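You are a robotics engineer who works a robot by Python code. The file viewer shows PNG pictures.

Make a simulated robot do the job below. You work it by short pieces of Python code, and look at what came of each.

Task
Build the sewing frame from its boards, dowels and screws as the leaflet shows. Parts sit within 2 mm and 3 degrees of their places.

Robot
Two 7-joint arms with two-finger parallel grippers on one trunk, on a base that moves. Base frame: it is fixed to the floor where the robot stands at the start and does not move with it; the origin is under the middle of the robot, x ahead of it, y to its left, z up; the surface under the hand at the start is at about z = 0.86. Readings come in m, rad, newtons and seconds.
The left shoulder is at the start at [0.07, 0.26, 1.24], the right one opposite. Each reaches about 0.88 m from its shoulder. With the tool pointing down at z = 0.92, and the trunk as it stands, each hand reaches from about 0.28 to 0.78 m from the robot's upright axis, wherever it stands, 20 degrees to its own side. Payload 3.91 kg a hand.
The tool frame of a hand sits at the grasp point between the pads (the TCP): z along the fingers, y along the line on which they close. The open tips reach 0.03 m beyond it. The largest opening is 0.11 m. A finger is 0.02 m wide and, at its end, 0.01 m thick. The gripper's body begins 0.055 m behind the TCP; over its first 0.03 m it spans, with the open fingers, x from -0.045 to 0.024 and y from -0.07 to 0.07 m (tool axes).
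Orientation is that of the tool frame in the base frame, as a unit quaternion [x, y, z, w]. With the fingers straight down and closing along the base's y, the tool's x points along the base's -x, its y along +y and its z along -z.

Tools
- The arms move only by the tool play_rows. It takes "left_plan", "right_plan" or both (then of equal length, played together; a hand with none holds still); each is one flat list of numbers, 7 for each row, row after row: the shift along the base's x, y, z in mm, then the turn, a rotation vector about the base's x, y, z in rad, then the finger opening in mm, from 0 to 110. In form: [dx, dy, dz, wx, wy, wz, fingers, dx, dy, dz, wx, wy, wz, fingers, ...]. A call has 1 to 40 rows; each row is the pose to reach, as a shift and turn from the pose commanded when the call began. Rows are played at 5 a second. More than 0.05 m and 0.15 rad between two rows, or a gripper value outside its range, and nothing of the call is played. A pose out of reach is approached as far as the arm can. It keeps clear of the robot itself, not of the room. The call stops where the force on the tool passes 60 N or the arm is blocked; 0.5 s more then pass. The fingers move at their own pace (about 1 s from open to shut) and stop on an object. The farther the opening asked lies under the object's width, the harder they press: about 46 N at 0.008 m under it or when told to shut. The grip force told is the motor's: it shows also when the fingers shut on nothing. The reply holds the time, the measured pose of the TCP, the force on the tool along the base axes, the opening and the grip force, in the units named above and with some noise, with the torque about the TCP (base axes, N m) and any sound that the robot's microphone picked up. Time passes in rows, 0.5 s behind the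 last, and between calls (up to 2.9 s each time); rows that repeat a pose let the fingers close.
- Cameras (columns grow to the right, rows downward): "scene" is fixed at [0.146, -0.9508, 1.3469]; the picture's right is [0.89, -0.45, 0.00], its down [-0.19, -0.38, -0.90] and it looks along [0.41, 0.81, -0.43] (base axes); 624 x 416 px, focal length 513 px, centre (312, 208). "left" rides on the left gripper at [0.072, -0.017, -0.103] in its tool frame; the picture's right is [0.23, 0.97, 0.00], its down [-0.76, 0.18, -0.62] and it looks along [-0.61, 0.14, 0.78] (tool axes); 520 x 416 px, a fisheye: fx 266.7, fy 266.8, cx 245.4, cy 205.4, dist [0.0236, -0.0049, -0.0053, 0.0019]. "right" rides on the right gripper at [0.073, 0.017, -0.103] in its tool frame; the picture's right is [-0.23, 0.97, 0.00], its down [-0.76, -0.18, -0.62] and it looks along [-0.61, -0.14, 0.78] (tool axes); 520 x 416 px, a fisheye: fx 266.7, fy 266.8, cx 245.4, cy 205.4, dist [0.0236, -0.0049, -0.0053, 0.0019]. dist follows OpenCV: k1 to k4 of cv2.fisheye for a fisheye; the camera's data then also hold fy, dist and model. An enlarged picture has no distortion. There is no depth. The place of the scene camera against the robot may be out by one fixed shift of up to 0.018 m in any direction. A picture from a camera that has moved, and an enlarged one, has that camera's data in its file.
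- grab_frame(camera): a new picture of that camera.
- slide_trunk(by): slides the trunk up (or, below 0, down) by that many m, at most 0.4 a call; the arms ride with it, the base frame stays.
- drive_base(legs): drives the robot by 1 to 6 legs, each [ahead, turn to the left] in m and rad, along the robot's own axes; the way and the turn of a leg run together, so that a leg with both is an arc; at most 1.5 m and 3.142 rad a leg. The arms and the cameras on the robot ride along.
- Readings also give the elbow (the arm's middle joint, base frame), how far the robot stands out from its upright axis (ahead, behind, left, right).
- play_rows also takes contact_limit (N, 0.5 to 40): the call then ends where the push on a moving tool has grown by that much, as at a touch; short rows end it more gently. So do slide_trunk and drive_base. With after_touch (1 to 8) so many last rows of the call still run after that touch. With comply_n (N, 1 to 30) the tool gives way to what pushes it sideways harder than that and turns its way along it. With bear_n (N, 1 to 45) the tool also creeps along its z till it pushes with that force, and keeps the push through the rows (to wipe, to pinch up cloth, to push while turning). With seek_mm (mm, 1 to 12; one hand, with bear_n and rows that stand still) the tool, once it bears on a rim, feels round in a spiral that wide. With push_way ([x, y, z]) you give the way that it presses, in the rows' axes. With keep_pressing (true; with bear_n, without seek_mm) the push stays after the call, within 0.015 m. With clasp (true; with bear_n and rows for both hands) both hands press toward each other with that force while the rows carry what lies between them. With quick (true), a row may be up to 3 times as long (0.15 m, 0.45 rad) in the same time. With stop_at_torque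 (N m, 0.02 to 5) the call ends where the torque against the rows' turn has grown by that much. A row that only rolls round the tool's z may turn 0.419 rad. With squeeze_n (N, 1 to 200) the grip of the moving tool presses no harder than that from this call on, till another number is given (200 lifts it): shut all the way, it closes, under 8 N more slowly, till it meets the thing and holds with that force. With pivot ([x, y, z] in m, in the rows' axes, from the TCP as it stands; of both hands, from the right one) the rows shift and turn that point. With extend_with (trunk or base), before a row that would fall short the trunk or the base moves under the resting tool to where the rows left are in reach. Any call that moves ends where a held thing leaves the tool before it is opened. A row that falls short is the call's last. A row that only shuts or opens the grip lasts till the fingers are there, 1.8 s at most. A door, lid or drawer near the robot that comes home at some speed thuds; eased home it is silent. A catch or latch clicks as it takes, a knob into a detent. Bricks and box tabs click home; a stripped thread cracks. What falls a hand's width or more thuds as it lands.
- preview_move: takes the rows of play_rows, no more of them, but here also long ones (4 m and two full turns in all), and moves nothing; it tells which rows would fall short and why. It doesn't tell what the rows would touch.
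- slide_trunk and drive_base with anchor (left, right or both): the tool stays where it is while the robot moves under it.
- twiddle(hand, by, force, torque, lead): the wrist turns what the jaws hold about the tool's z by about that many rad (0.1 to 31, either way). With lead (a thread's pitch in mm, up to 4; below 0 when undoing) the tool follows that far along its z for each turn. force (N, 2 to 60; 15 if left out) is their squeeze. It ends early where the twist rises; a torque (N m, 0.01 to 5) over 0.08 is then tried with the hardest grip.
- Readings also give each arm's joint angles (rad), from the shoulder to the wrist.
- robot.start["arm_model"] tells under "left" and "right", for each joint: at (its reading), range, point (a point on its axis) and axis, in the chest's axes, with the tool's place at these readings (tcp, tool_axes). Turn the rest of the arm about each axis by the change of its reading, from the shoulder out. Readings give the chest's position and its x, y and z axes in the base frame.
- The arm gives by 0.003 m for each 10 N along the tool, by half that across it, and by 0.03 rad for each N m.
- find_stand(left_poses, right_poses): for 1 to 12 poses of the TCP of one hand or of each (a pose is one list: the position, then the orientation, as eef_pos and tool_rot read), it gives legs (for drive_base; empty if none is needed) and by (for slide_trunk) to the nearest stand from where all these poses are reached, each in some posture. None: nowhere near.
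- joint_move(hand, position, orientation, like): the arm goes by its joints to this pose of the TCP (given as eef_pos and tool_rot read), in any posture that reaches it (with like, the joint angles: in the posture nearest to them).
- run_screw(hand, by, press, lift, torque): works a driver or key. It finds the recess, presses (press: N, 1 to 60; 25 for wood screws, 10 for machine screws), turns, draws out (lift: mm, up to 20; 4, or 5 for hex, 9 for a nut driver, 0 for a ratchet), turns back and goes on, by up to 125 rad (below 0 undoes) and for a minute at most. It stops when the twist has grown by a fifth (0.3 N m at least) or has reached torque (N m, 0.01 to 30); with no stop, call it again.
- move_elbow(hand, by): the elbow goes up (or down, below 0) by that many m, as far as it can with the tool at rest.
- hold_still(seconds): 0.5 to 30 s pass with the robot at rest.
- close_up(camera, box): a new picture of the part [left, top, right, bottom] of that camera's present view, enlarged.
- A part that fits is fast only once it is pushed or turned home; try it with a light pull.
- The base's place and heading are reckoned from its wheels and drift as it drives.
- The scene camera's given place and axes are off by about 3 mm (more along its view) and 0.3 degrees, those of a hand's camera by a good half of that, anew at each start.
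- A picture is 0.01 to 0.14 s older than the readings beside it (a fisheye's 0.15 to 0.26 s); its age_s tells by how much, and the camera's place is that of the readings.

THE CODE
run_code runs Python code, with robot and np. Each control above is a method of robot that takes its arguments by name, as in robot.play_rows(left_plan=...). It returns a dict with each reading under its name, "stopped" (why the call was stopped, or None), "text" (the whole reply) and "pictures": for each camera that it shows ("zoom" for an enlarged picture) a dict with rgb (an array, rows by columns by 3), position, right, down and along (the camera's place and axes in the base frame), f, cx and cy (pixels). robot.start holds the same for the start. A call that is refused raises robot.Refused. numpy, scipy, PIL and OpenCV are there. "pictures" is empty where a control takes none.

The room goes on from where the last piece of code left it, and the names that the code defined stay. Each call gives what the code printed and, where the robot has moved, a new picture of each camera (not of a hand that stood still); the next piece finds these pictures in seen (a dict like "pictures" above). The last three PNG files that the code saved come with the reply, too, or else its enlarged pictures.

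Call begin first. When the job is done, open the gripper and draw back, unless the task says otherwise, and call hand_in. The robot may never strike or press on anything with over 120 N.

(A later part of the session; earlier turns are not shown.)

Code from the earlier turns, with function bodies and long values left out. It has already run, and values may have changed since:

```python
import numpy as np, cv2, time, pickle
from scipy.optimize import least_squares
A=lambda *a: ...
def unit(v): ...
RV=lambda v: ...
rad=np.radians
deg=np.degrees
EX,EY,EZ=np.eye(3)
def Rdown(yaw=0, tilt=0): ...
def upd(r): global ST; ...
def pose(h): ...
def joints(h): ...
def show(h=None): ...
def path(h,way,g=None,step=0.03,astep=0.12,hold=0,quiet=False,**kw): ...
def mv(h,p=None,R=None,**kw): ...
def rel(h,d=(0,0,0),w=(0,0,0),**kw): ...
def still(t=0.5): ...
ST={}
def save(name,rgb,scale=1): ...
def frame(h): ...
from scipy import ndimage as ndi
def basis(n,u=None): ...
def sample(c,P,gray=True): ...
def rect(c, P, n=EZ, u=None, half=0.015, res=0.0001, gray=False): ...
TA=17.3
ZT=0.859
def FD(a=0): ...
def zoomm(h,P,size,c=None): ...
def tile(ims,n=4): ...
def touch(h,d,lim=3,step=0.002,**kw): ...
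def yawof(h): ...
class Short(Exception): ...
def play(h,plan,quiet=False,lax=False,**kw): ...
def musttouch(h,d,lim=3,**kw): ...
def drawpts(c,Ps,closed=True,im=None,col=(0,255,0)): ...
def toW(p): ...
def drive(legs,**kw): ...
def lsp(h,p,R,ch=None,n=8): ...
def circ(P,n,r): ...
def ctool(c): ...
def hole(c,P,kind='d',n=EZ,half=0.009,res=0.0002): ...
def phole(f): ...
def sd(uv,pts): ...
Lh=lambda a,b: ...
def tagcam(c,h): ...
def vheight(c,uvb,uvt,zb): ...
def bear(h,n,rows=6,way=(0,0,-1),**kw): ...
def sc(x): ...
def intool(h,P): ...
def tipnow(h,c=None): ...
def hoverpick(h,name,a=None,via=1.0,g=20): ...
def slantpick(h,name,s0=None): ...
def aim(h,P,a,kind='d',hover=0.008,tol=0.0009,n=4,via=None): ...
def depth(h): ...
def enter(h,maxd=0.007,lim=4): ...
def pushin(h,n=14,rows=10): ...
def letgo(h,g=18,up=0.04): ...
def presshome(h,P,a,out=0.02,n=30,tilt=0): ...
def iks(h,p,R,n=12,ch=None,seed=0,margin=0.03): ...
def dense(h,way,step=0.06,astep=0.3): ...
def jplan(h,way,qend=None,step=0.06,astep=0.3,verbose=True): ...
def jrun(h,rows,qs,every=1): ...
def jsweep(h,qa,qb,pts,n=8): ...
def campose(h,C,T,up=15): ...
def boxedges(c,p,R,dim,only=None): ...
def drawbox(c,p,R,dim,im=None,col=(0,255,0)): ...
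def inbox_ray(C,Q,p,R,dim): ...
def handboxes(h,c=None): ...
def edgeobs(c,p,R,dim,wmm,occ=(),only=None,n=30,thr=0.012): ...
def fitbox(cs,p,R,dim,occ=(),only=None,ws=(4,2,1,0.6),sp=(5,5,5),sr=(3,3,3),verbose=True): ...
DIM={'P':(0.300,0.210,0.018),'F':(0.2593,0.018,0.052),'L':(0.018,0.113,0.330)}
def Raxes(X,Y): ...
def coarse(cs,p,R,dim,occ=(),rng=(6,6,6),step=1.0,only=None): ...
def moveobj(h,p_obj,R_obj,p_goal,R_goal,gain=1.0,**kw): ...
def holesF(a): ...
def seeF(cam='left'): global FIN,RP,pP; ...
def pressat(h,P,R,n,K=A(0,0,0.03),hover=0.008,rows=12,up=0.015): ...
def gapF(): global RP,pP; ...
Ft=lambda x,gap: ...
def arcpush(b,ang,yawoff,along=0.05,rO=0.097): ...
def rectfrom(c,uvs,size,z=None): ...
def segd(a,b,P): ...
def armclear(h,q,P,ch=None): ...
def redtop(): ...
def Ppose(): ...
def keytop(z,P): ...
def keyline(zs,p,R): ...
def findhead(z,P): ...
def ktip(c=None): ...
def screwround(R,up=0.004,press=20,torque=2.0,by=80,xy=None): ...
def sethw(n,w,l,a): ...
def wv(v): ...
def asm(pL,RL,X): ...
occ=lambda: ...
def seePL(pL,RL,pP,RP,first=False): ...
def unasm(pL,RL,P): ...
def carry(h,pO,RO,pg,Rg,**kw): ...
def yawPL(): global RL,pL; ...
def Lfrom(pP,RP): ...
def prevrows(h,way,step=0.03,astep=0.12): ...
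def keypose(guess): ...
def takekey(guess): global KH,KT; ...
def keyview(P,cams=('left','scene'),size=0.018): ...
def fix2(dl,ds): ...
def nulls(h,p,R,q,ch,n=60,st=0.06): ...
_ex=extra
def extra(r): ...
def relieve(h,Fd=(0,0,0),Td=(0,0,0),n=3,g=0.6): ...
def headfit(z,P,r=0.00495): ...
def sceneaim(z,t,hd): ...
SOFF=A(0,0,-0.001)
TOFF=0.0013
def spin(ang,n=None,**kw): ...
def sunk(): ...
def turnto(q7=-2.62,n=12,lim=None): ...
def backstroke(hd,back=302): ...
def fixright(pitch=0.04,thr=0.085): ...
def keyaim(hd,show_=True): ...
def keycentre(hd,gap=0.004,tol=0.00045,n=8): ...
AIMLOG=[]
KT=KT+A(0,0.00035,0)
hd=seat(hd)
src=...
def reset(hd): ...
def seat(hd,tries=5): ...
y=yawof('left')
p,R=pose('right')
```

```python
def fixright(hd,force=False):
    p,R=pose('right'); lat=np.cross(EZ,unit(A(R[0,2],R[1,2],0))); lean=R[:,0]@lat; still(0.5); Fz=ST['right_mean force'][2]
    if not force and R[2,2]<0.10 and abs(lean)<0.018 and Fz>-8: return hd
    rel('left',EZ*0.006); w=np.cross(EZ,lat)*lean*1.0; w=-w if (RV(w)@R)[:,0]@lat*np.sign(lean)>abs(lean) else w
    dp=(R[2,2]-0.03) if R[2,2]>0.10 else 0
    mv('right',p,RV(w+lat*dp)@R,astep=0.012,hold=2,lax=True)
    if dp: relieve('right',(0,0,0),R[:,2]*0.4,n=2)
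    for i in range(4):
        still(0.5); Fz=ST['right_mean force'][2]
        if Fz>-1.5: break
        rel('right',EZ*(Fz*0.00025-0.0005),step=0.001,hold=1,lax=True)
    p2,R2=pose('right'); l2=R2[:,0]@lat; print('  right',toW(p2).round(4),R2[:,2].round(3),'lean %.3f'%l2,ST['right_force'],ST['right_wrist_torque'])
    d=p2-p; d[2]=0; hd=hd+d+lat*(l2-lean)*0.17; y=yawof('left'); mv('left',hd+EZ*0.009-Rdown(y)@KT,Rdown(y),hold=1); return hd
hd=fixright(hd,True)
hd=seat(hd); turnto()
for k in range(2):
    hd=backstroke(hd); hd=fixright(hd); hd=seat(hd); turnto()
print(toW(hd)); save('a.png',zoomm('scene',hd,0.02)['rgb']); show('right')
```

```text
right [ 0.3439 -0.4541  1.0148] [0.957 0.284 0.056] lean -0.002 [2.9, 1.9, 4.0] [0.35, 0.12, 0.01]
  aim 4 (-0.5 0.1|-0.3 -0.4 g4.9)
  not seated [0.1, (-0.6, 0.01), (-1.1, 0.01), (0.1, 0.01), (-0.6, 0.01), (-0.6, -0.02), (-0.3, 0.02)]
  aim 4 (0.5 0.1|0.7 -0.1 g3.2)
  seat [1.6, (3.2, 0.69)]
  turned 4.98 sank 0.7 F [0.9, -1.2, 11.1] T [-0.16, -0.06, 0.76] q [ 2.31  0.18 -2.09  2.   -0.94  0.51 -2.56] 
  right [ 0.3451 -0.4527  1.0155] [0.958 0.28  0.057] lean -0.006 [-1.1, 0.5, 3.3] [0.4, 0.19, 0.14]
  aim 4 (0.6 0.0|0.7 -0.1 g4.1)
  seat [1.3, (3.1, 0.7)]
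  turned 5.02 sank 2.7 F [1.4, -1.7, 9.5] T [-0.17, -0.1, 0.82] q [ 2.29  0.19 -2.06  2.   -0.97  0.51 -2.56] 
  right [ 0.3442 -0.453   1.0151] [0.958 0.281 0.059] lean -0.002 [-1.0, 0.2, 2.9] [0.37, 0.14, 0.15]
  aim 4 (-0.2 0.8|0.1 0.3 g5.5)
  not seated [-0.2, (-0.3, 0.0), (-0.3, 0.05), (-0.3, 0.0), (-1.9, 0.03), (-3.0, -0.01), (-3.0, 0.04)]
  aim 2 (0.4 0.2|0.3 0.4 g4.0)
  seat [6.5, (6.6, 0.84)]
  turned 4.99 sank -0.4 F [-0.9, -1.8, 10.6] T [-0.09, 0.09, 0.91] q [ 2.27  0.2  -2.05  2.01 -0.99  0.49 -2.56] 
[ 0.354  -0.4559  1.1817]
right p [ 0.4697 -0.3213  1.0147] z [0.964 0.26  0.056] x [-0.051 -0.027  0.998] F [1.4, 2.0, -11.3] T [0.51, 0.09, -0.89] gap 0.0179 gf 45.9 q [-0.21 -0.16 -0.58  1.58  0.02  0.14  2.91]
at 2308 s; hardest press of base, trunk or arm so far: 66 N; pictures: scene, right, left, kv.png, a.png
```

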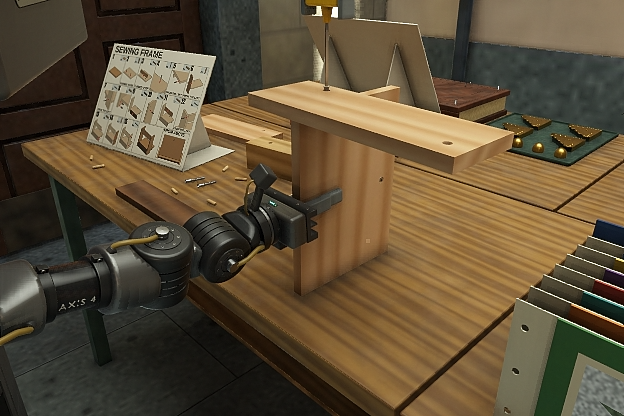

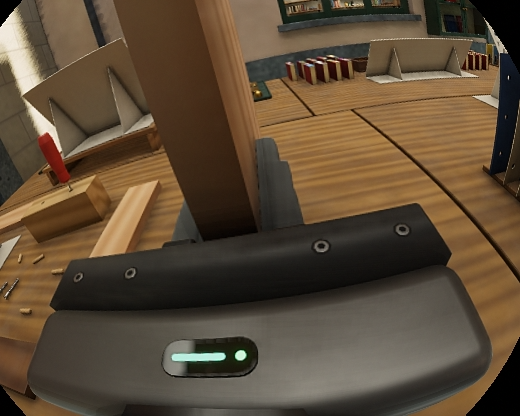

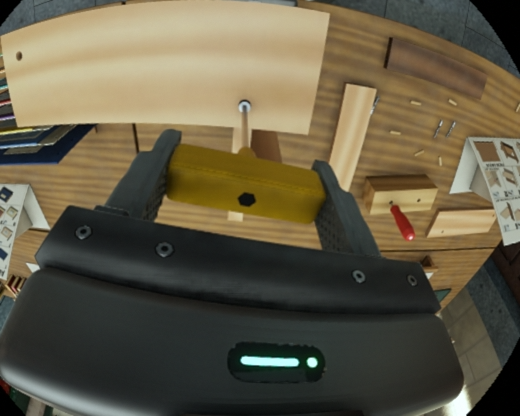

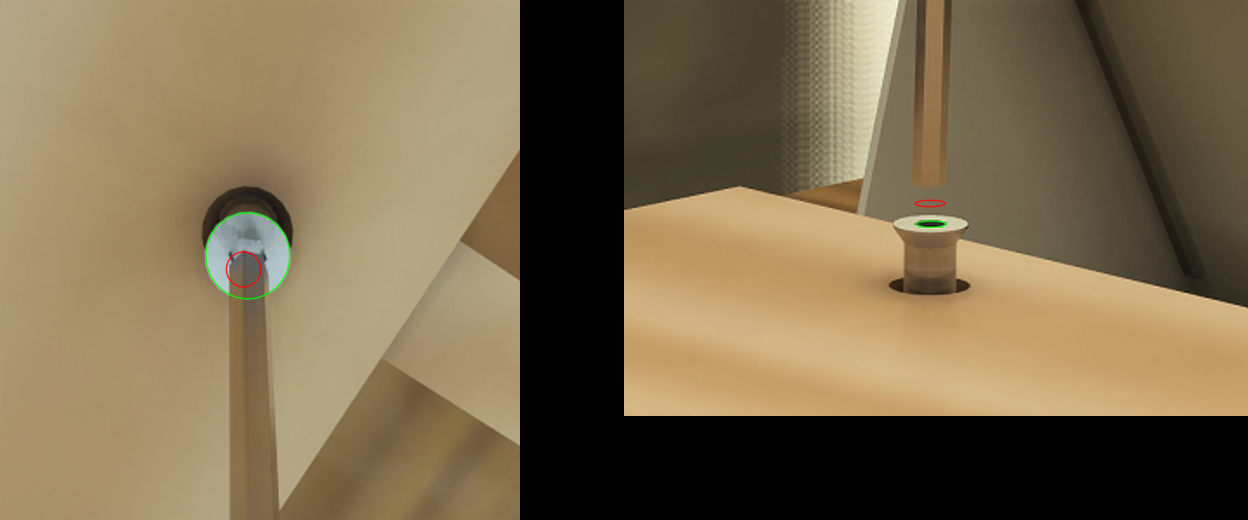

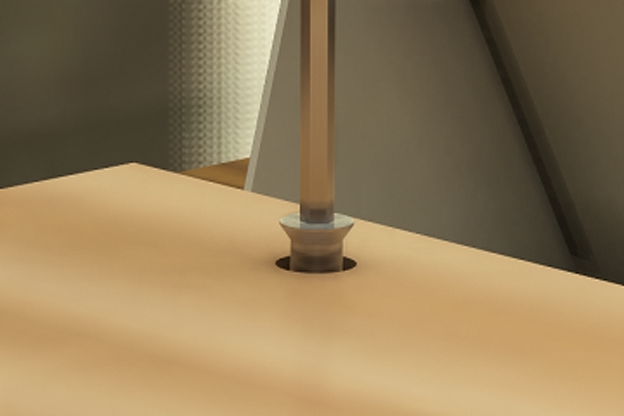

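```python
hd=backstroke(hd); hd=fixright(hd); hd=seat(hd); r=turnto(lim=0.45)
save('a.png',zoomm('scene',hd,0.012)['rgb'],1.5); show('right')
```

```text
right [ 0.3432 -0.4523  1.016 ] [0.958 0.281 0.059] lean -0.005 [-1.1, 1.4, 3.0] [0.34, 0.11, 0.04]
  aim 6 (0.2 0.4|-0.1 0.8 g3.2)
  seat [4.2, (4.2, 0.91)]
  [left] the right upper arm leant on something, up to 92 N | hardest press of base, trunk or arm so far: 88 N | stopped in row 27 (right hand): the arm was blocked (upper arm on the robot's body); the commanded pose is now the measured one
  turned 3.44 sank 0.9 F [0.4, -2.5, 0.1] T [-0.2, 0.11, 0.01] q [ 2.25  0.2  -2.01  2.01 -1.02  0.48 -0.98] stopped in row 27 (right hand): the arm was blocked (upper arm on the robot's body); the commanded pose is now the measured one
right p [ 0.469  -0.3225  1.015 ] z [0.965 0.254 0.06 ] x [-0.052 -0.038  0.998] F [-0.6, 4.5, -2.3] T [0.31, -0.14, -0.03] gap 0.0179 gf 46.5 q [-0.21 -0.16 -0.58  1.58  0.02  0.15  2.92]
at 2341 s; hardest press of base, trunk or arm so far: 88 N; pictures: scene, right, left, kv.png, a.png
```

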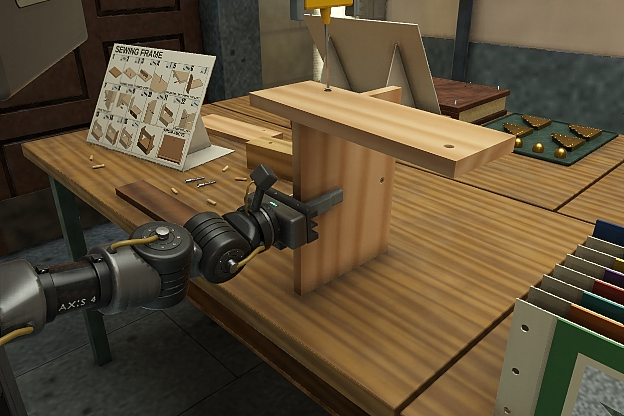

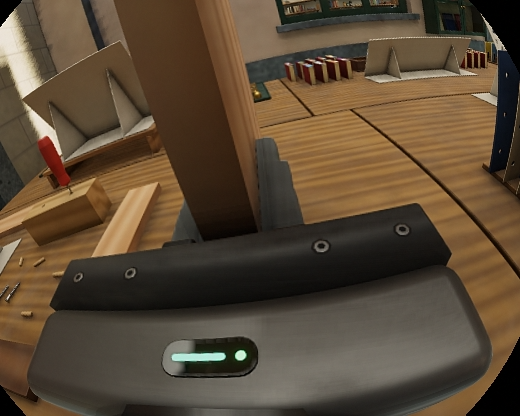

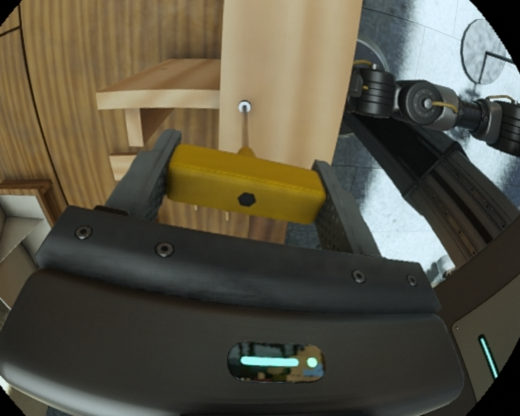

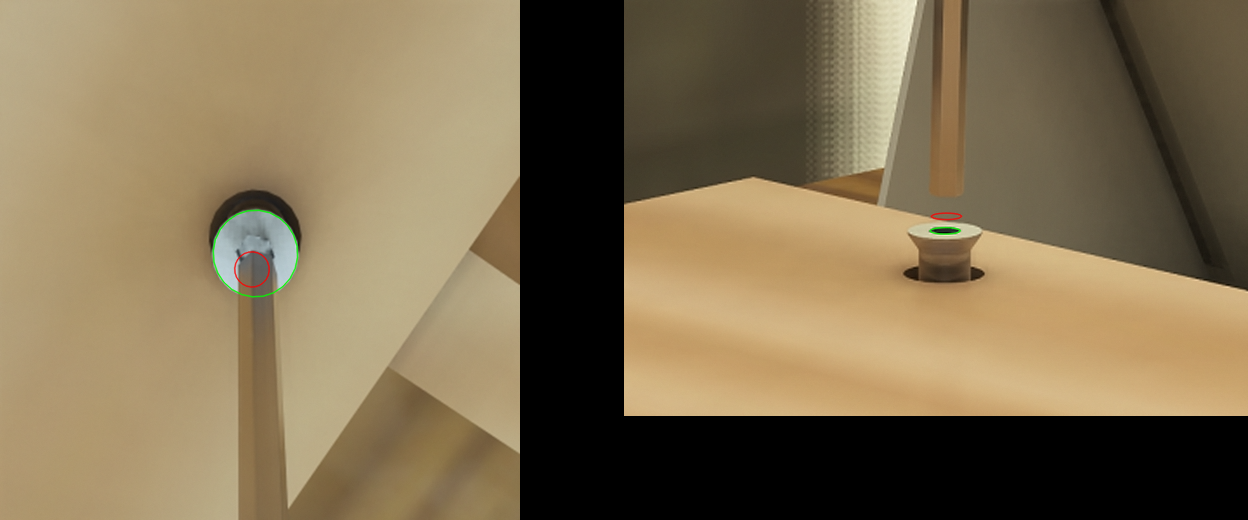

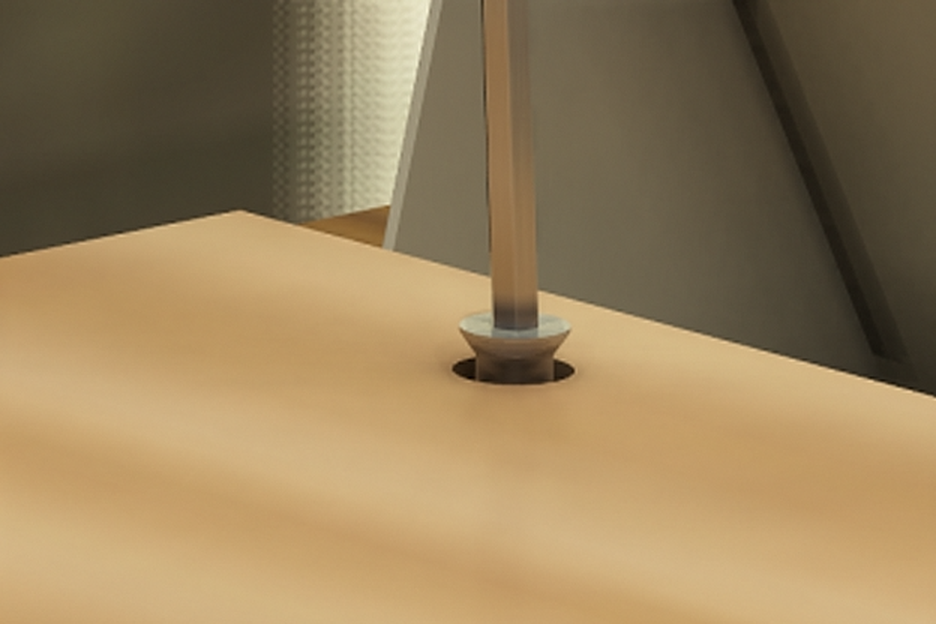

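```python
def extra(r): return ' | '.join(s for s in _ex(r).split(' | ') if s and not s.startswith('stops so far') and s!='hardest press of base, trunk or arm so far: 88 N')
p,R=pose('left'); hd0=p+R@KT+EZ*0.003
rel('left',EZ*0.012,step=0.004); rel('left',EZ*0.03+FD(90)*0.05)
pr,Rr=pose('right'); fw=unit(A(Rr[0,2],Rr[1,2],0)); lat=np.cross(EZ,fw); lean=Rr[:,0]@lat
piv=A(pr[0],pr[1],ZT)+lat*(0.009-lean*0.155); ang=rad(14)-lean; dR=RV(-fw*ang); print((dR@EZ)@lat)
way=[(piv+RV(-fw*ang*s)@(pr-piv)+EZ*0.003,RV(-fw*ang*s)@Rr) for s in(0,0.33,0.67,1)]
print(prevrows('right',way,astep=0.03)); path('right',way,astep=0.03,hold=1); show('right'); print(toW(A(ST['right_elbow'])))
r=upd(robot.move_elbow(hand='right',by=0.02)); print(extra(r)); show('right'); print(toW(A(ST['right_elbow'])))
```

```text
[left] the right upper arm leant on something, up to 55 N
  [left] the right upper arm leant on something, up to 51 N
0.27015832508869625
every row is in reach
  [right] the right upper arm leant on something, up to 40 N | stopped in row 5 (right hand): the arm was blocked (arm near the robot's body); the commanded pose is now the measured one
Traceback (most recent call last):
  File "code213", line 7, in <module>
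    print(prevrows('right',way,astep=0.03)); path('right',way,astep=0.03,hold=1); show('right'); print(toW(A(ST['right_elbow'])))
                                             ~~~~^^^^^^^^^^^^^^^^^^^^^^^^^^^^^^^
Short: the right upper arm leant on something, up to 40 N | stopped in row 5 (right hand): the arm was blocked (arm near the robot's body); the commanded pose is now the measured one
at 2344 s; hardest press of base, trunk or arm so far: 88 N; pictures: scene, right, left
```

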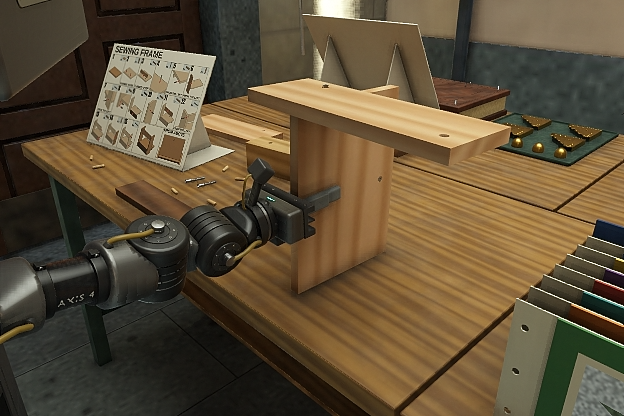

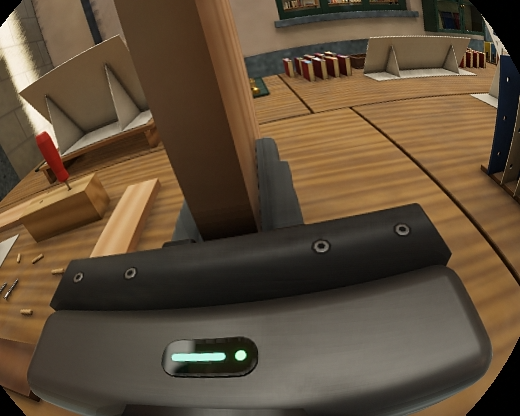

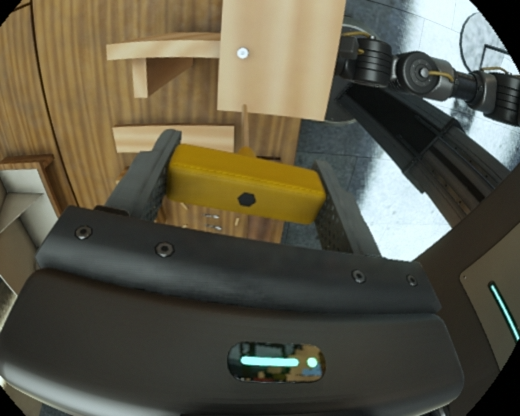

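```python
show('right')
r=upd(robot.move_elbow(hand='right',by=-0.01)); print(extra(r)); show('right'); print(toW(A(ST['right_elbow'])))
pr,Rr=pose('right'); lean=Rr[:,0]@lat; print(lean)
mv('right',pr+EZ*0.006-lat*0.015,RV(-fw*(rad(14)-lean))@Rr,astep=0.04,hold=2); show('right'); print(toW(A(ST['right_elbow'])))
r=still(0.5); print(extra(r))
```

```text
right p [ 0.4669 -0.3176  1.0179] z [0.967 0.254 0.039] x [-0.037 -0.015  0.999] F [-0.6, -0.6, -11.0] T [0.29, 0.11, -0.12] gap 0.0179 gf 45.7 q [-0.21 -0.16 -0.62  1.6   0.07  0.11  2.9 ]

right p [ 0.467  -0.3178  1.0182] z [0.967 0.252 0.036] x [-0.034 -0.016  0.999] F [0.1, -0.4, -9.8] T [0.3, 0.15, -0.04] gap 0.0179 gf 45.2 q [-0.15 -0.08 -0.77  1.6   0.24  0.1   3.  ]
[-0.1494 -0.4824  1.0543]
-0.006642416929478822
right p [ 0.473  -0.3317  1.0233] z [0.964 0.264 0.04 ] x [-0.105  0.237  0.966] F [0.1, 0.5, -14.1] T [0.06, 0.65, -0.02] gap 0.0179 gf 46.5 q [-0.13 -0.05 -0.75  1.63  0.2   0.07  2.76]
[-0.1483 -0.4956  1.0511]
at 2348 s; hardest press of base, trunk or arm so far: 88 N; pictures: scene, right
```

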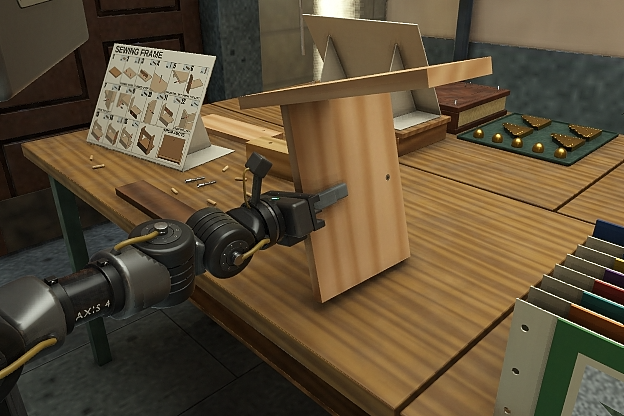

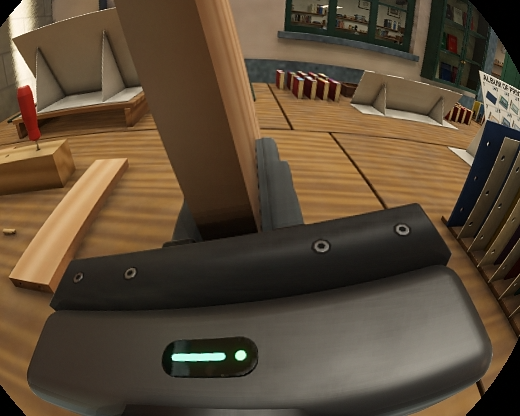

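```python
r=upd(robot.move_elbow(hand='right',by=-0.01)); print(extra(r)); show('right'); print(toW(A(ST['right_elbow'])))
musttouch('right',(0,0,-0.025),5,step=0.001)
for i in range(4):
    still(0.5); Fz=ST['right_mean force'][2]
    if Fz>-3: break
    rel('right',EZ*(Fz*0.0002),step=0.001,hold=1)
show('right'); pr,Rr=pose('right')
AX=unit(Rr[:,0]-fw*(Rr[:,0]@fw)); print(AX)
hd=pr+AX*0.165+fw*0.012; print(toW(hd))
RT=RV(np.cross(EZ,AX)/np.linalg.norm(np.cross(EZ,AX))*np.arccos(AX[2]))
for y in(-70,-220,-360): lsp('left',hd+AX*0.135,RT@Rdown(TA+y),None,3)
```

```text
right p [ 0.4729 -0.3317  1.0233] z [0.963 0.266 0.04 ] x [-0.105  0.236  0.966] F [0.1, 0.1, -14.3] T [0.1, 0.63, 0.04] gap 0.0179 gf 45.8 q [-0.13 -0.05 -0.75  1.63  0.2   0.07  2.76]
[-0.1483 -0.4956  1.0511]
right p [ 0.4706 -0.3322  1.0126] z [0.962 0.268 0.06 ] x [-0.126  0.238  0.963] F [0.8, 1.1, -1.7] T [-0.15, 0.13, -0.08] gap 0.0179 gf 45.5 q [-0.13 -0.05 -0.74  1.58  0.19  0.14  2.76]
[-0.0668  0.2538  0.9649]
[ 0.3572 -0.4197  1.1718]
[ 2.27  0.54 -2.    2.35 -0.92  0.21  2.75] m 0.16 elbow [ 0.45 -0.11  1.64]
[ 2.26  0.55 -1.97  2.35 -0.94  0.21  0.13] m 0.16 elbow [ 0.45 -0.11  1.63]
[ 2.26  0.55 -1.98  2.35 -0.94  0.21 -2.31] m 0.16 elbow [ 0.45 -0.11  1.63]
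at 2353 s; hardest press of base, trunk or arm so far: 88 N; pictures: scene, right
```

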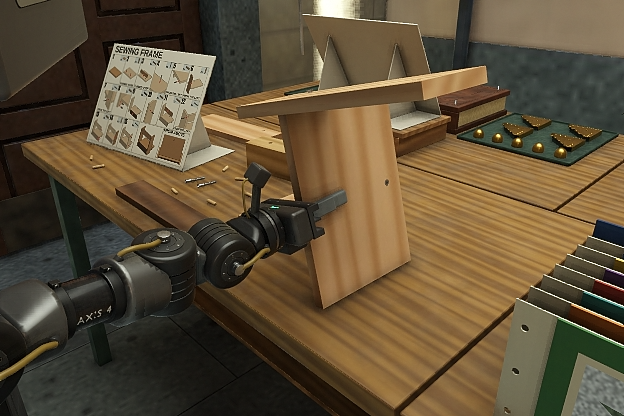

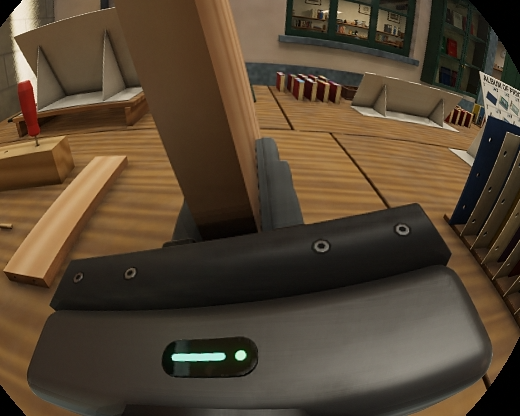

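```python
drive([(0,rad(10))],anchor='right'); still(0.5); show(); print(toW(A(ST['right_elbow'])))
pr,Rr=pose('right'); fw=unit(A(Rr[0,2],Rr[1,2],0)); AX=unit(Rr[:,0]-fw*(Rr[:,0]@fw)); hd=pr+AX*0.165+fw*0.012
RT=RV(unit(np.cross(EZ,AX))*np.arccos(AX[2]))
spin(2.6-joints('left')[6]); y=yawof('left'); print(y-TA)
mv('left',hd+AX*0.05-RT@Rdown(y)@KT,RT@Rdown(y),hold=1); still(0.6); show('left')
c=frame('left'); z=zoomm('left',hd,0.03,c); save('a.png',drawpts(z,circ(hd,AX,0.005)))
RLg=Raxes(-AX,fw); pLg=hd-AX*0.004-RLg@(A(0,0.0905,0.061)-A(0.009,0.0565,0.165))
z1=zoomm('left',asm(pLg,RLg,(0,56,100)),0.13,c); save('b.png',drawbox(z1,pLg,RLg,DIM['L']),1.5)
```

```text
drive  (array([-0.0678, -0.2876]), -22.13, 1.4272)
left p [ 0.4539 -0.1978  1.3425] z [ 0.008  0.004 -1.   ] x [ 0.282 -0.96  -0.002] F [-0.3, 0.0, -0.7] T [0.03, -0.02, 0.02] gap 0.0754 gf 45.2 q [ 2.36  0.32 -1.97  2.13 -1.07  0.56 -0.97]
right p [ 0.4714 -0.329   1.0123] z [0.959 0.278 0.058] x [-0.123  0.224  0.967] F [-1.3, 1.4, -3.3] T [-0.04, 0.57, 0.03] gap 0.0179 gf 45.6 q [-0.21 -0.01 -0.64  1.68  0.25  0.15  2.77]
[-0.145  -0.5134  1.0517]
-66.5719847577464
left p [ 0.4616 -0.2441  1.3463] z [ 0.073 -0.238 -0.969] x [-0.652  0.724 -0.227] F [-0.5, -0.5, -0.1] T [-0.01, 0.01, 0.02] gap 0.0754 gf 44.6 q [ 2.17  0.41 -1.72  2.15 -1.12  0.37  2.65]
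at 2364 s; hardest press of base, trunk or arm so far: 88 N; pictures: scene, left, a.png, b.png
```

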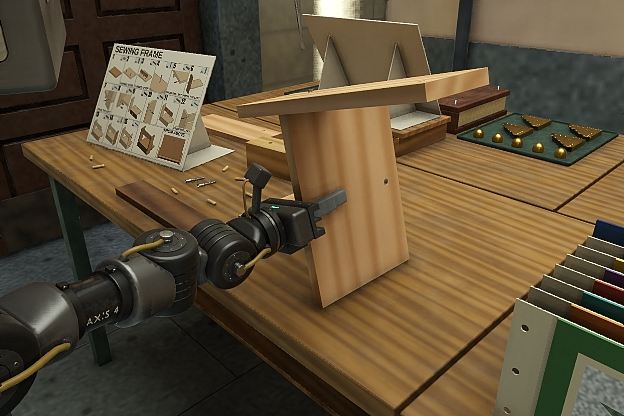

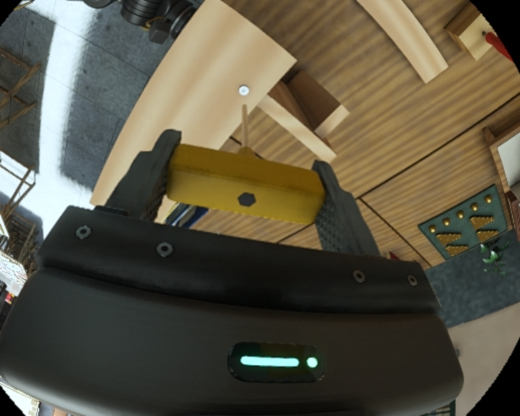

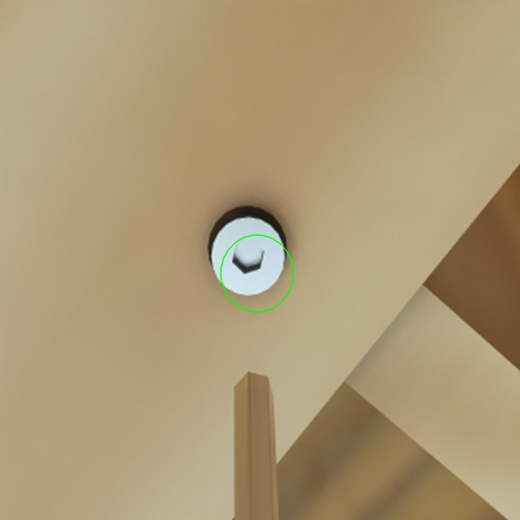

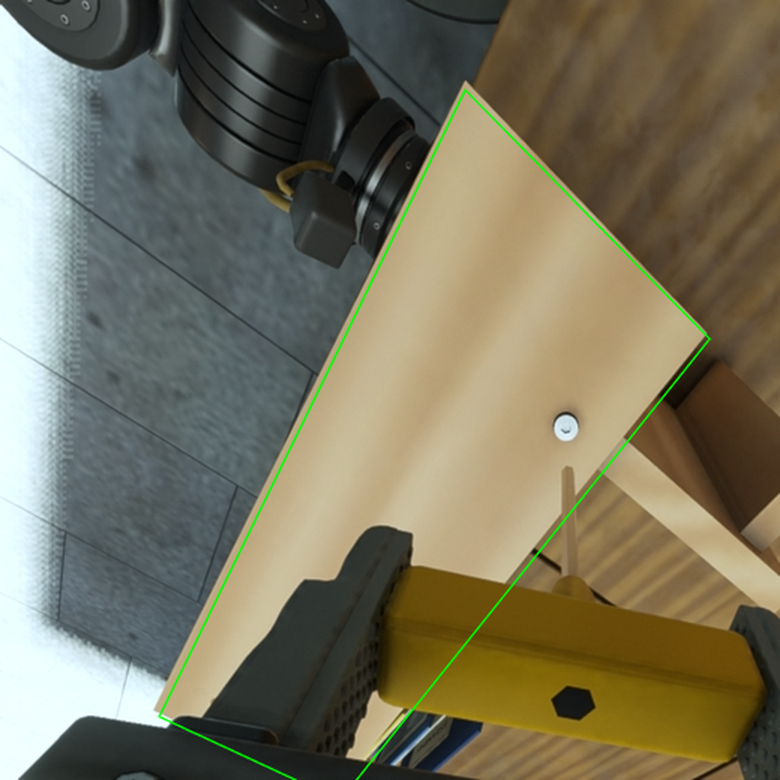

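```python
pLg,RLg=fitbox([z1],pLg,RLg,DIM['L'],occ()+[(ctool(z1)[0]+ctool(z1)[1]@A(0,0,0.008),ctool(z1)[1],(0.026,0.08,0.03))]); print(-RLg[:,0],AX)
AX=unit(-RLg[:,0]+AX); RT=RV(unit(np.cross(EZ,AX))*np.arccos(AX[2]))
src='''
def headfit2(z,P,r=0.00495):
    res=0.0001; im,Gd=rect(z,P,AX,None,0.012,res); b=np.log(np.nan_to_num(im,nan=128)[...,2]+15).astype(np.float32)
    gx=ndi.gaussian_filter(b,1.5,order=(0,1)); gy=ndi.gaussian_filter(b,1.5,order=(1,0))
    N=int((r+0.001)/res); yy,xx=np.mgrid[-N:N+1,-N:N+1]*res; rr=np.hypot(xx,yy)+1e-9; ring=np.exp(-((rr-r)/0.0002)**2); ring/=ring.sum()
    m=np.hypot(gx,gy); k=np.tanh(m/0.02)/(m+1e-9)
    s=-(cv2.filter2D(gx*k,-1,(ring*xx/rr).astype(np.float32))+cv2.filter2D(gy*k,-1,(ring*yy/rr).astype(np.float32)))
    s[np.linalg.norm(Gd-P,axis=-1)>0.0055]=-9; j=np.unravel_index(s.argmax(),s.shape)
    u,v,n=basis(AX); th=np.linspace(0,2*np.pi,120,endpoint=False); D=np.cos(th)[:,None]*u+np.sin(th)[:,None]*v; rs=np.linspace(r-0.0006,r+0.0006,61)
    pr=np.nan_to_num(sample(z,Gd[j]+rs[None,:,None]*D[:,None,:]))[...,2]; g=-ndi.gaussian_filter1d(pr,4,axis=1,order=1,mode='nearest')
    kk=g.argmax(1); ok=(kk>3)&(kk<57)&(g.max(1)>0.3*np.median(g.max(1))); E=rs[kk][ok,None]*np.stack([np.cos(th),np.sin(th)],1)[ok]*1000
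    x=least_squares(lambda x:np.linalg.norm(E-x[:2],axis=1)-x[2],[0,0,r*1000],loss='cauchy',f_scale=0.04).x/1000
    return Gd[j]+x[0]*u+x[1]*v,x[2],float(s[j])
def Rkey():
    R=RT.T@pose('left')[1]; return RT@Rdown(deg(np.arctan2(-R[1,0],-R[0,0])))
def keyaim(hd,show_=True):
    c=frame('left'); zl=zoomm('left',hd+AX*0.002,0.018,c); t=ktip(zl)
    hp,r,s=headfit2(zl,hd); assert s>0.5,s
    h3=zl['position']+(hp-zl['position'])*R0H/r; gap=(t-h3)@AX; d=h3-t+AX*gap
    AIMLOG.append('(%.1f %.1f g%.1f r%.3f)'%(*(wv(d)*1000)[:2],gap*1000,r*1000))
    save('kv.png',drawpts(zl,circ(t,AX,0.002),im=drawpts(zl,circ(hp,AX,r)),col=(255,0,0)))
    return d,gap,h3
def keycentre(hd,gap=0.004,tol=0.00035,n=9):
    AIMLOG.clear()
    for i in range(n):
        still(0.5); d,gz,hd=keyaim(hd)
        assert np.linalg.norm(d)<0.008
        if (np.linalg.norm(d)<tol+0.00004*i and gz<gap+0.0025): break
        rel('left',d*(1 if np.linalg.norm(d)>0.001 else 0.7)+AX*(gap-gz)*(0.5 if abs(gap-gz)<0.002 else 1),step=0.004,hold=1)
    print('  aim',len(AIMLOG),AIMLOG[-1])
    return hd,pose('left')[0]@AX-gz
def spin(ang,n=None,**kw):
    p,R=pose('left'); n=n or max(1,int(np.ceil(abs(ang)/0.14))); plan=[]
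    for i in range(1,n+1): plan+=[0,0,0]+[float(x) for x in AX*ang*i/n]+[0]
    if 'bear_n' in kw: kw['push_way']=[float(x) for x in -AX]
    return play('left',plan,pivot=[float(x) for x in R@KT],**kw)
def twist(): return float(A(ST['left_wrist_torque'])@AX-np.cross(pose('left')[1]@KT,A(ST['left_force']))@AX)
def seat(hd,tries=5):
    for tr in range(tries):
        hd,zt=keycentre(hd); sk=lambda:float((zt-pose('left')[0]@AX)*1000); q0=joints('left')[6]
        touch('left',AX*(zt-0.0055-pose('left')[0]@AX),2.5,step=0.001); bear('left',4,4,way=-AX); log=[round(sk(),1)]
        for i in range(6):
            spin(-0.2,3,bear_n=4); log.append((round(sk(),1),round(twist(),2)))
            if twist()>0.12: print('  seat',log); return hd
            assert sk()<8.5
        print('  not seated',log); rel('left',AX*0.006,step=0.003); spin(q0-joints('left')[6]); R=Rkey(); mv('left',hd+AX*0.005-R@KT,R,hold=1)
    raise Short('not seated')
def turnto(q7=-2.62,n=12,lim=None,rate=0.14):
    kw={} if lim is None else {'stop_at_torque':lim}
    bear('left',n,3,way=-AX); z0=pose('left')[0]@AX; q0=joints('left')[6]; a=q0-q7
    r=spin(-a,min(40,int(np.ceil(a/rate))),bear_n=n,**kw)
    print('  turned %.2f sank %.1f twist %.2f'%(q0-joints('left')[6],(z0-pose('left')[0]@AX)*1000,twist()),'qL',joints('left').round(2),'qR',joints('right').round(2)[[1,6]],r['stopped'] or '')
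    return r
def backstroke(hd,back=302):
    spin(rad(2.5),1); p,R=pose('left'); t=p+R@KT
    rel('left',AX*0.011,step=0.004); spin(rad(back-1.5))
    R=Rkey(); hd=hd+AX*((t-hd)@AX+0.002); mv('left',hd+AX*0.006-R@KT,R,hold=1); return hd
'''
open('lib34.py','w').write(src); exec(src); R0H=0.00495
d,gz,hd=keyaim(hd); print(AIMLOG[-1]); R=Rkey(); mv('left',hd+AX*0.012-R@KT,R,step=0.01,hold=1)
hd,zt=keycentre(hd); print(AIMLOG); show()
```

```text
fit shift [-3.2  0.9 -2.7] turn [ 0.32 -0.22 -0.53] 1-1-1:37/37 2-1-1:84/89 2-1+1:31/36
[-0.0692  0.234   0.9698] [-0.0694  0.2396  0.9684]
Traceback (most recent call last):
  File "code217", line 62, in <module>
    d,gz,hd=keyaim(hd); print(AIMLOG[-1]); R=Rkey(); mv('left',hd+AX*0.012-R@KT,R,step=0.01,hold=1)
            ~~~~~~^^^^
numpy.exceptions.AxisError: axis 1 is out of bounds for array of dimension 1
at 2364 s; hardest press of base, trunk or arm so far: 88 N; pictures: 2379_zoom.png
```

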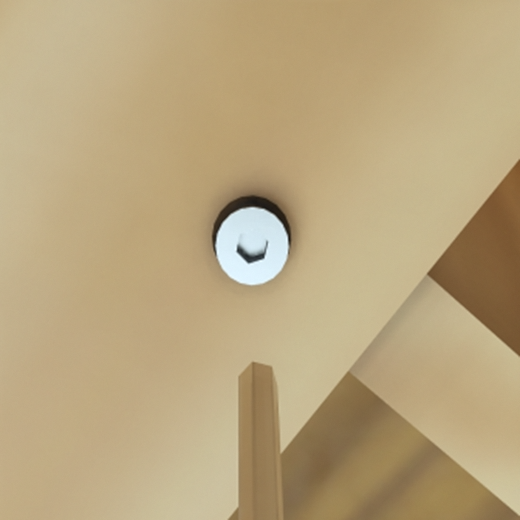

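```python
src=src.replace("sample(z,Gd[j]+rs[None,:,None]*D[:,None,:])","sample(z,Gd[j]+rs[None,:,None]*D[:,None,:],False)"); open('lib34.py','w').write(src); exec(src)
AIMLOG.clear(); d,gz,hd=keyaim(hd); print(AIMLOG[-1]); R=Rkey(); mv('left',hd+AX*0.012-R@KT,R,step=0.01,hold=1)
hd,zt=keycentre(hd); print(AIMLOG); show()
```

```text
(-1.3 1.4 g50.3 r4.980)
  aim 2 (-0.1 -0.1 g4.2 r4.946)
['(0.2 -2.0 g11.5 r4.945)', '(-0.1 -0.1 g4.2 r4.946)']
left p [ 0.4639 -0.253   1.3013] z [ 0.075 -0.234 -0.969] x [-0.65   0.726 -0.225] F [-0.7, -0.5, -0.4] T [-0.03, -0.02, 0.0] gap 0.0754 gf 45.6 q [ 2.09  0.37 -1.76  2.16 -1.09  0.24  2.67]
right p [ 0.4719 -0.329   1.0117] z [0.958 0.28  0.067] x [-0.133  0.221  0.966] F [-0.7, -1.0, -8.1] T [0.13, 0.07, 0.0] gap 0.0179 gf 45.7 q [-0.21 -0.01 -0.64  1.67  0.25  0.16  2.78]
at 2368 s; hardest press of base, trunk or arm so far: 88 N; pictures: scene, left, kv.png
```

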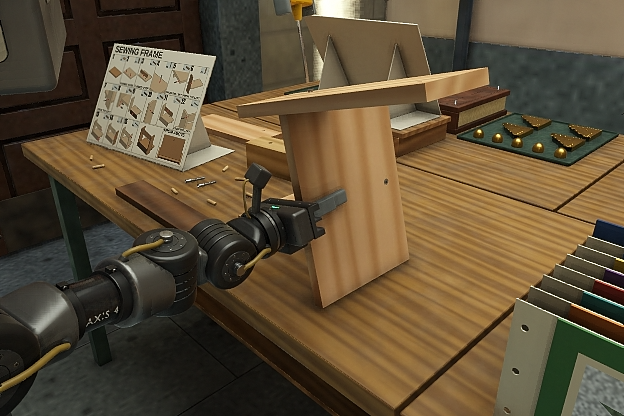

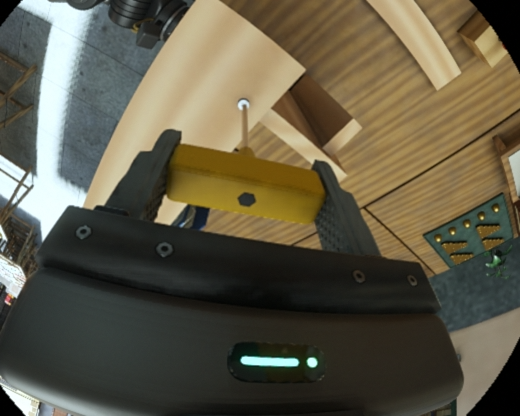

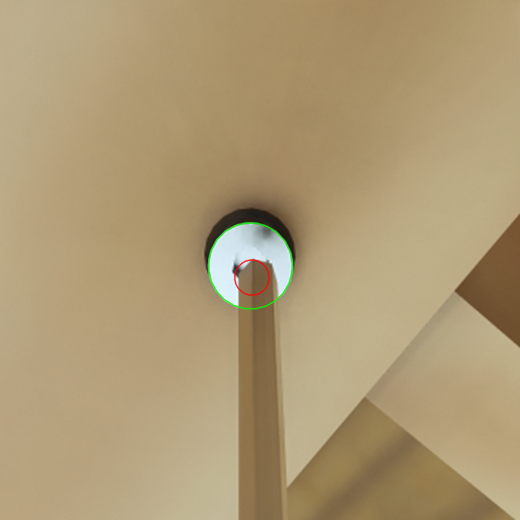

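```python
KT=KT+A(0.0001,0.0005,0)
rel('right',(0,0,-0.0015),step=0.001,hold=1)
hd=seat(hd); r=turnto(lim=0.45); show('right')
save('a.png',zoomm('left',hd,0.012)['rgb'])
```

```text
aim 3 (-0.1 0.0 g3.5 r4.953)
  not seated [5.8, (6.8, 0.05), (6.8, 0.05), (6.8, 0.05), (6.8, -0.01), (6.0, 0.02), (6.1, 0.02)]
  aim 5 (-0.2 0.3 g4.4 r4.951)
  seat [5.0, (5.3, -0.03), (8.1, -0.07), (8.2, 0.66)]
  turned 4.67 sank 2.8 twist 1.07 qL [ 2.05  0.37 -1.77  2.16 -1.09  0.2  -2.61] qR [-0.03  2.75] 
right p [ 0.4718 -0.3281  1.0113] z [0.964 0.258 0.071] x [-0.134  0.237  0.962] F [1.6, -0.5, -2.1] T [-0.34, -0.04, -0.83] gap 0.0179 gf 46.6 q [-0.21 -0.03 -0.64  1.66  0.27  0.17  2.75]
at 2405 s; hardest press of base, trunk or arm so far: 88 N; pictures: scene, left, kv.png, a.png
```

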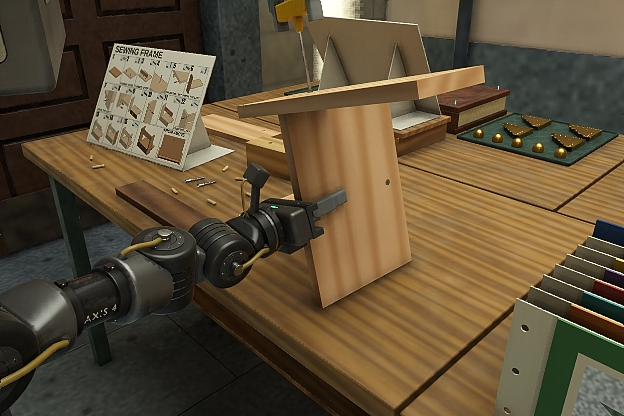

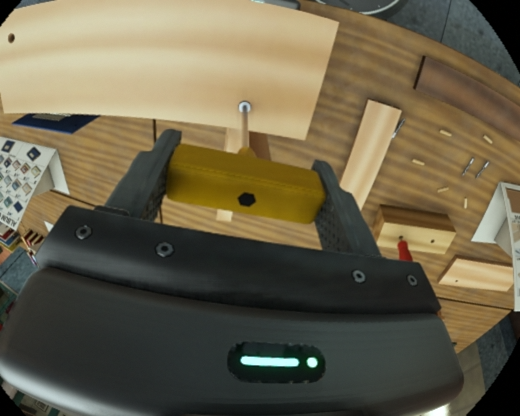

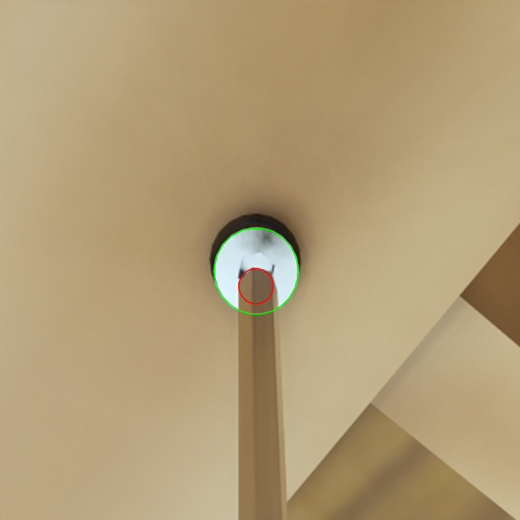

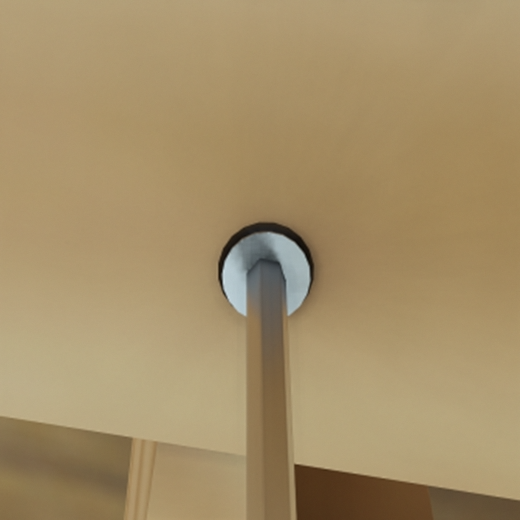

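```python
spin(rad(2),1); still(0.6); AIMLOG.clear()
p,R=pose('left'); hd=p+R@KT+AX*0.003
for i in range(2):
    d,gz,h3=keyaim(hd); print(AIMLOG[-1],'in tool',(R.T@d*1000).round(2))
    hd=h3
print(ST['left_mean force'],ST['left_wrist_torque'])
```

```text
(-1.5 0.1 g-7.5 r5.049) in tool [ 1.5  -0.04 -0.01]
(-1.5 0.1 g-7.5 r4.949) in tool [ 1.49 -0.03 -0.01]
[0.55, 3.44, 11.02] [0.03, -0.03, 0.45]
at 2407 s; hardest press of base, trunk or arm so far: 88 N; pictures: scene, kv.png
```

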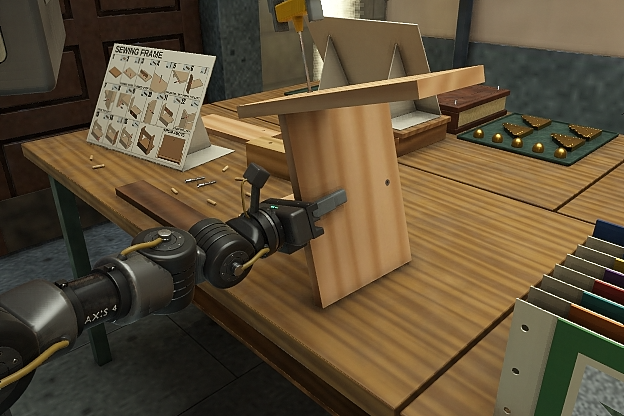

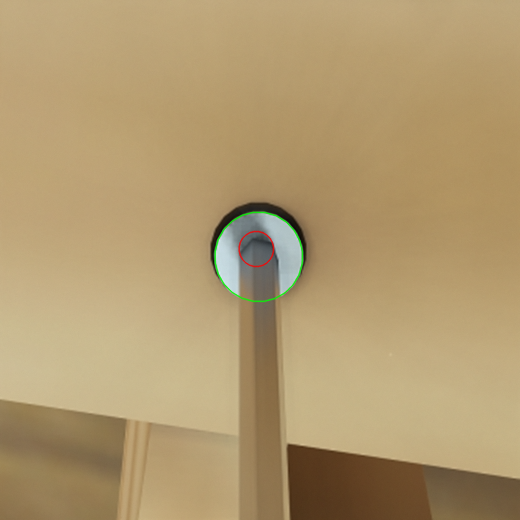

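```python
R0H=0.005; KT=A(0.0028,-0.0016,0.1253)
hd=backstroke(hd); hd=seat(hd)
r=turnto(joints('left')[6]-1.6,lim=0.4,rate=0.07)
def finish(maxn=5,lim=0.35):
    for k in range(maxn):
        t0=twist(); r=turnto(max(-2.7,joints('left')[6]-0.8),lim=lim,rate=0.025)
        if r['stopped'] or twist()>1.45 or joints('left')[6]<-2.6: break
    return r
if not r['stopped']: r=finish()
save('a.png',zoomm('left',hd,0.012)['rgb']); show()
```

```text
aim 4 (0.1 0.4 g3.7 r5.008)
  seat [4.5, (5.1, 1.05)]
  turned 1.59 sank 1.4 twist 1.07 qL [ 1.99  0.37 -1.68  2.17 -1.18  0.18  0.93] qR [-0.03  2.74] 
  turned 0.80 sank 0.6 twist 1.01 qL [ 1.99  0.37 -1.69  2.17 -1.17  0.19  0.13] qR [-0.03  2.74] 
  turned 0.80 sank 0.5 twist 1.11 qL [ 1.98  0.38 -1.69  2.16 -1.16  0.2  -0.68] qR [-0.03  2.74] 
  [left] stopped in row 24 (left hand): the torque grew by the amount asked; the commanded pose is now the measured one
  turned 0.56 sank 0.4 twist 0.25 qL [ 1.99  0.38 -1.7   2.16 -1.16  0.2  -1.24] qR [-0.04  2.73] stopped in row 24 (left hand): the torque grew by the amount asked; the commanded pose is now the measured one
left p [ 0.4657 -0.2529  1.282 ] z [ 0.064 -0.237 -0.969] x [-0.035 -0.971  0.235] F [0.7, 1.4, 1.5] T [0.07, 0.03, 0.26] gap 0.0754 gf 45.4 q [ 1.99  0.38 -1.7   2.16 -1.16  0.2  -1.24]
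right p [ 0.4728 -0.3292  1.0132] z [0.966 0.24  0.09 ] x [-0.151  0.249  0.957] F [-0.4, -0.8, -10.2] T [0.17, 0.32, -0.26] gap 0.0179 gf 46.3 q [-0.21 -0.04 -0.64  1.64  0.28  0.21  2.73]
at 2453 s; hardest press of base, trunk or arm so far: 88 N; pictures: scene, right, left, kv.png, a.png
```

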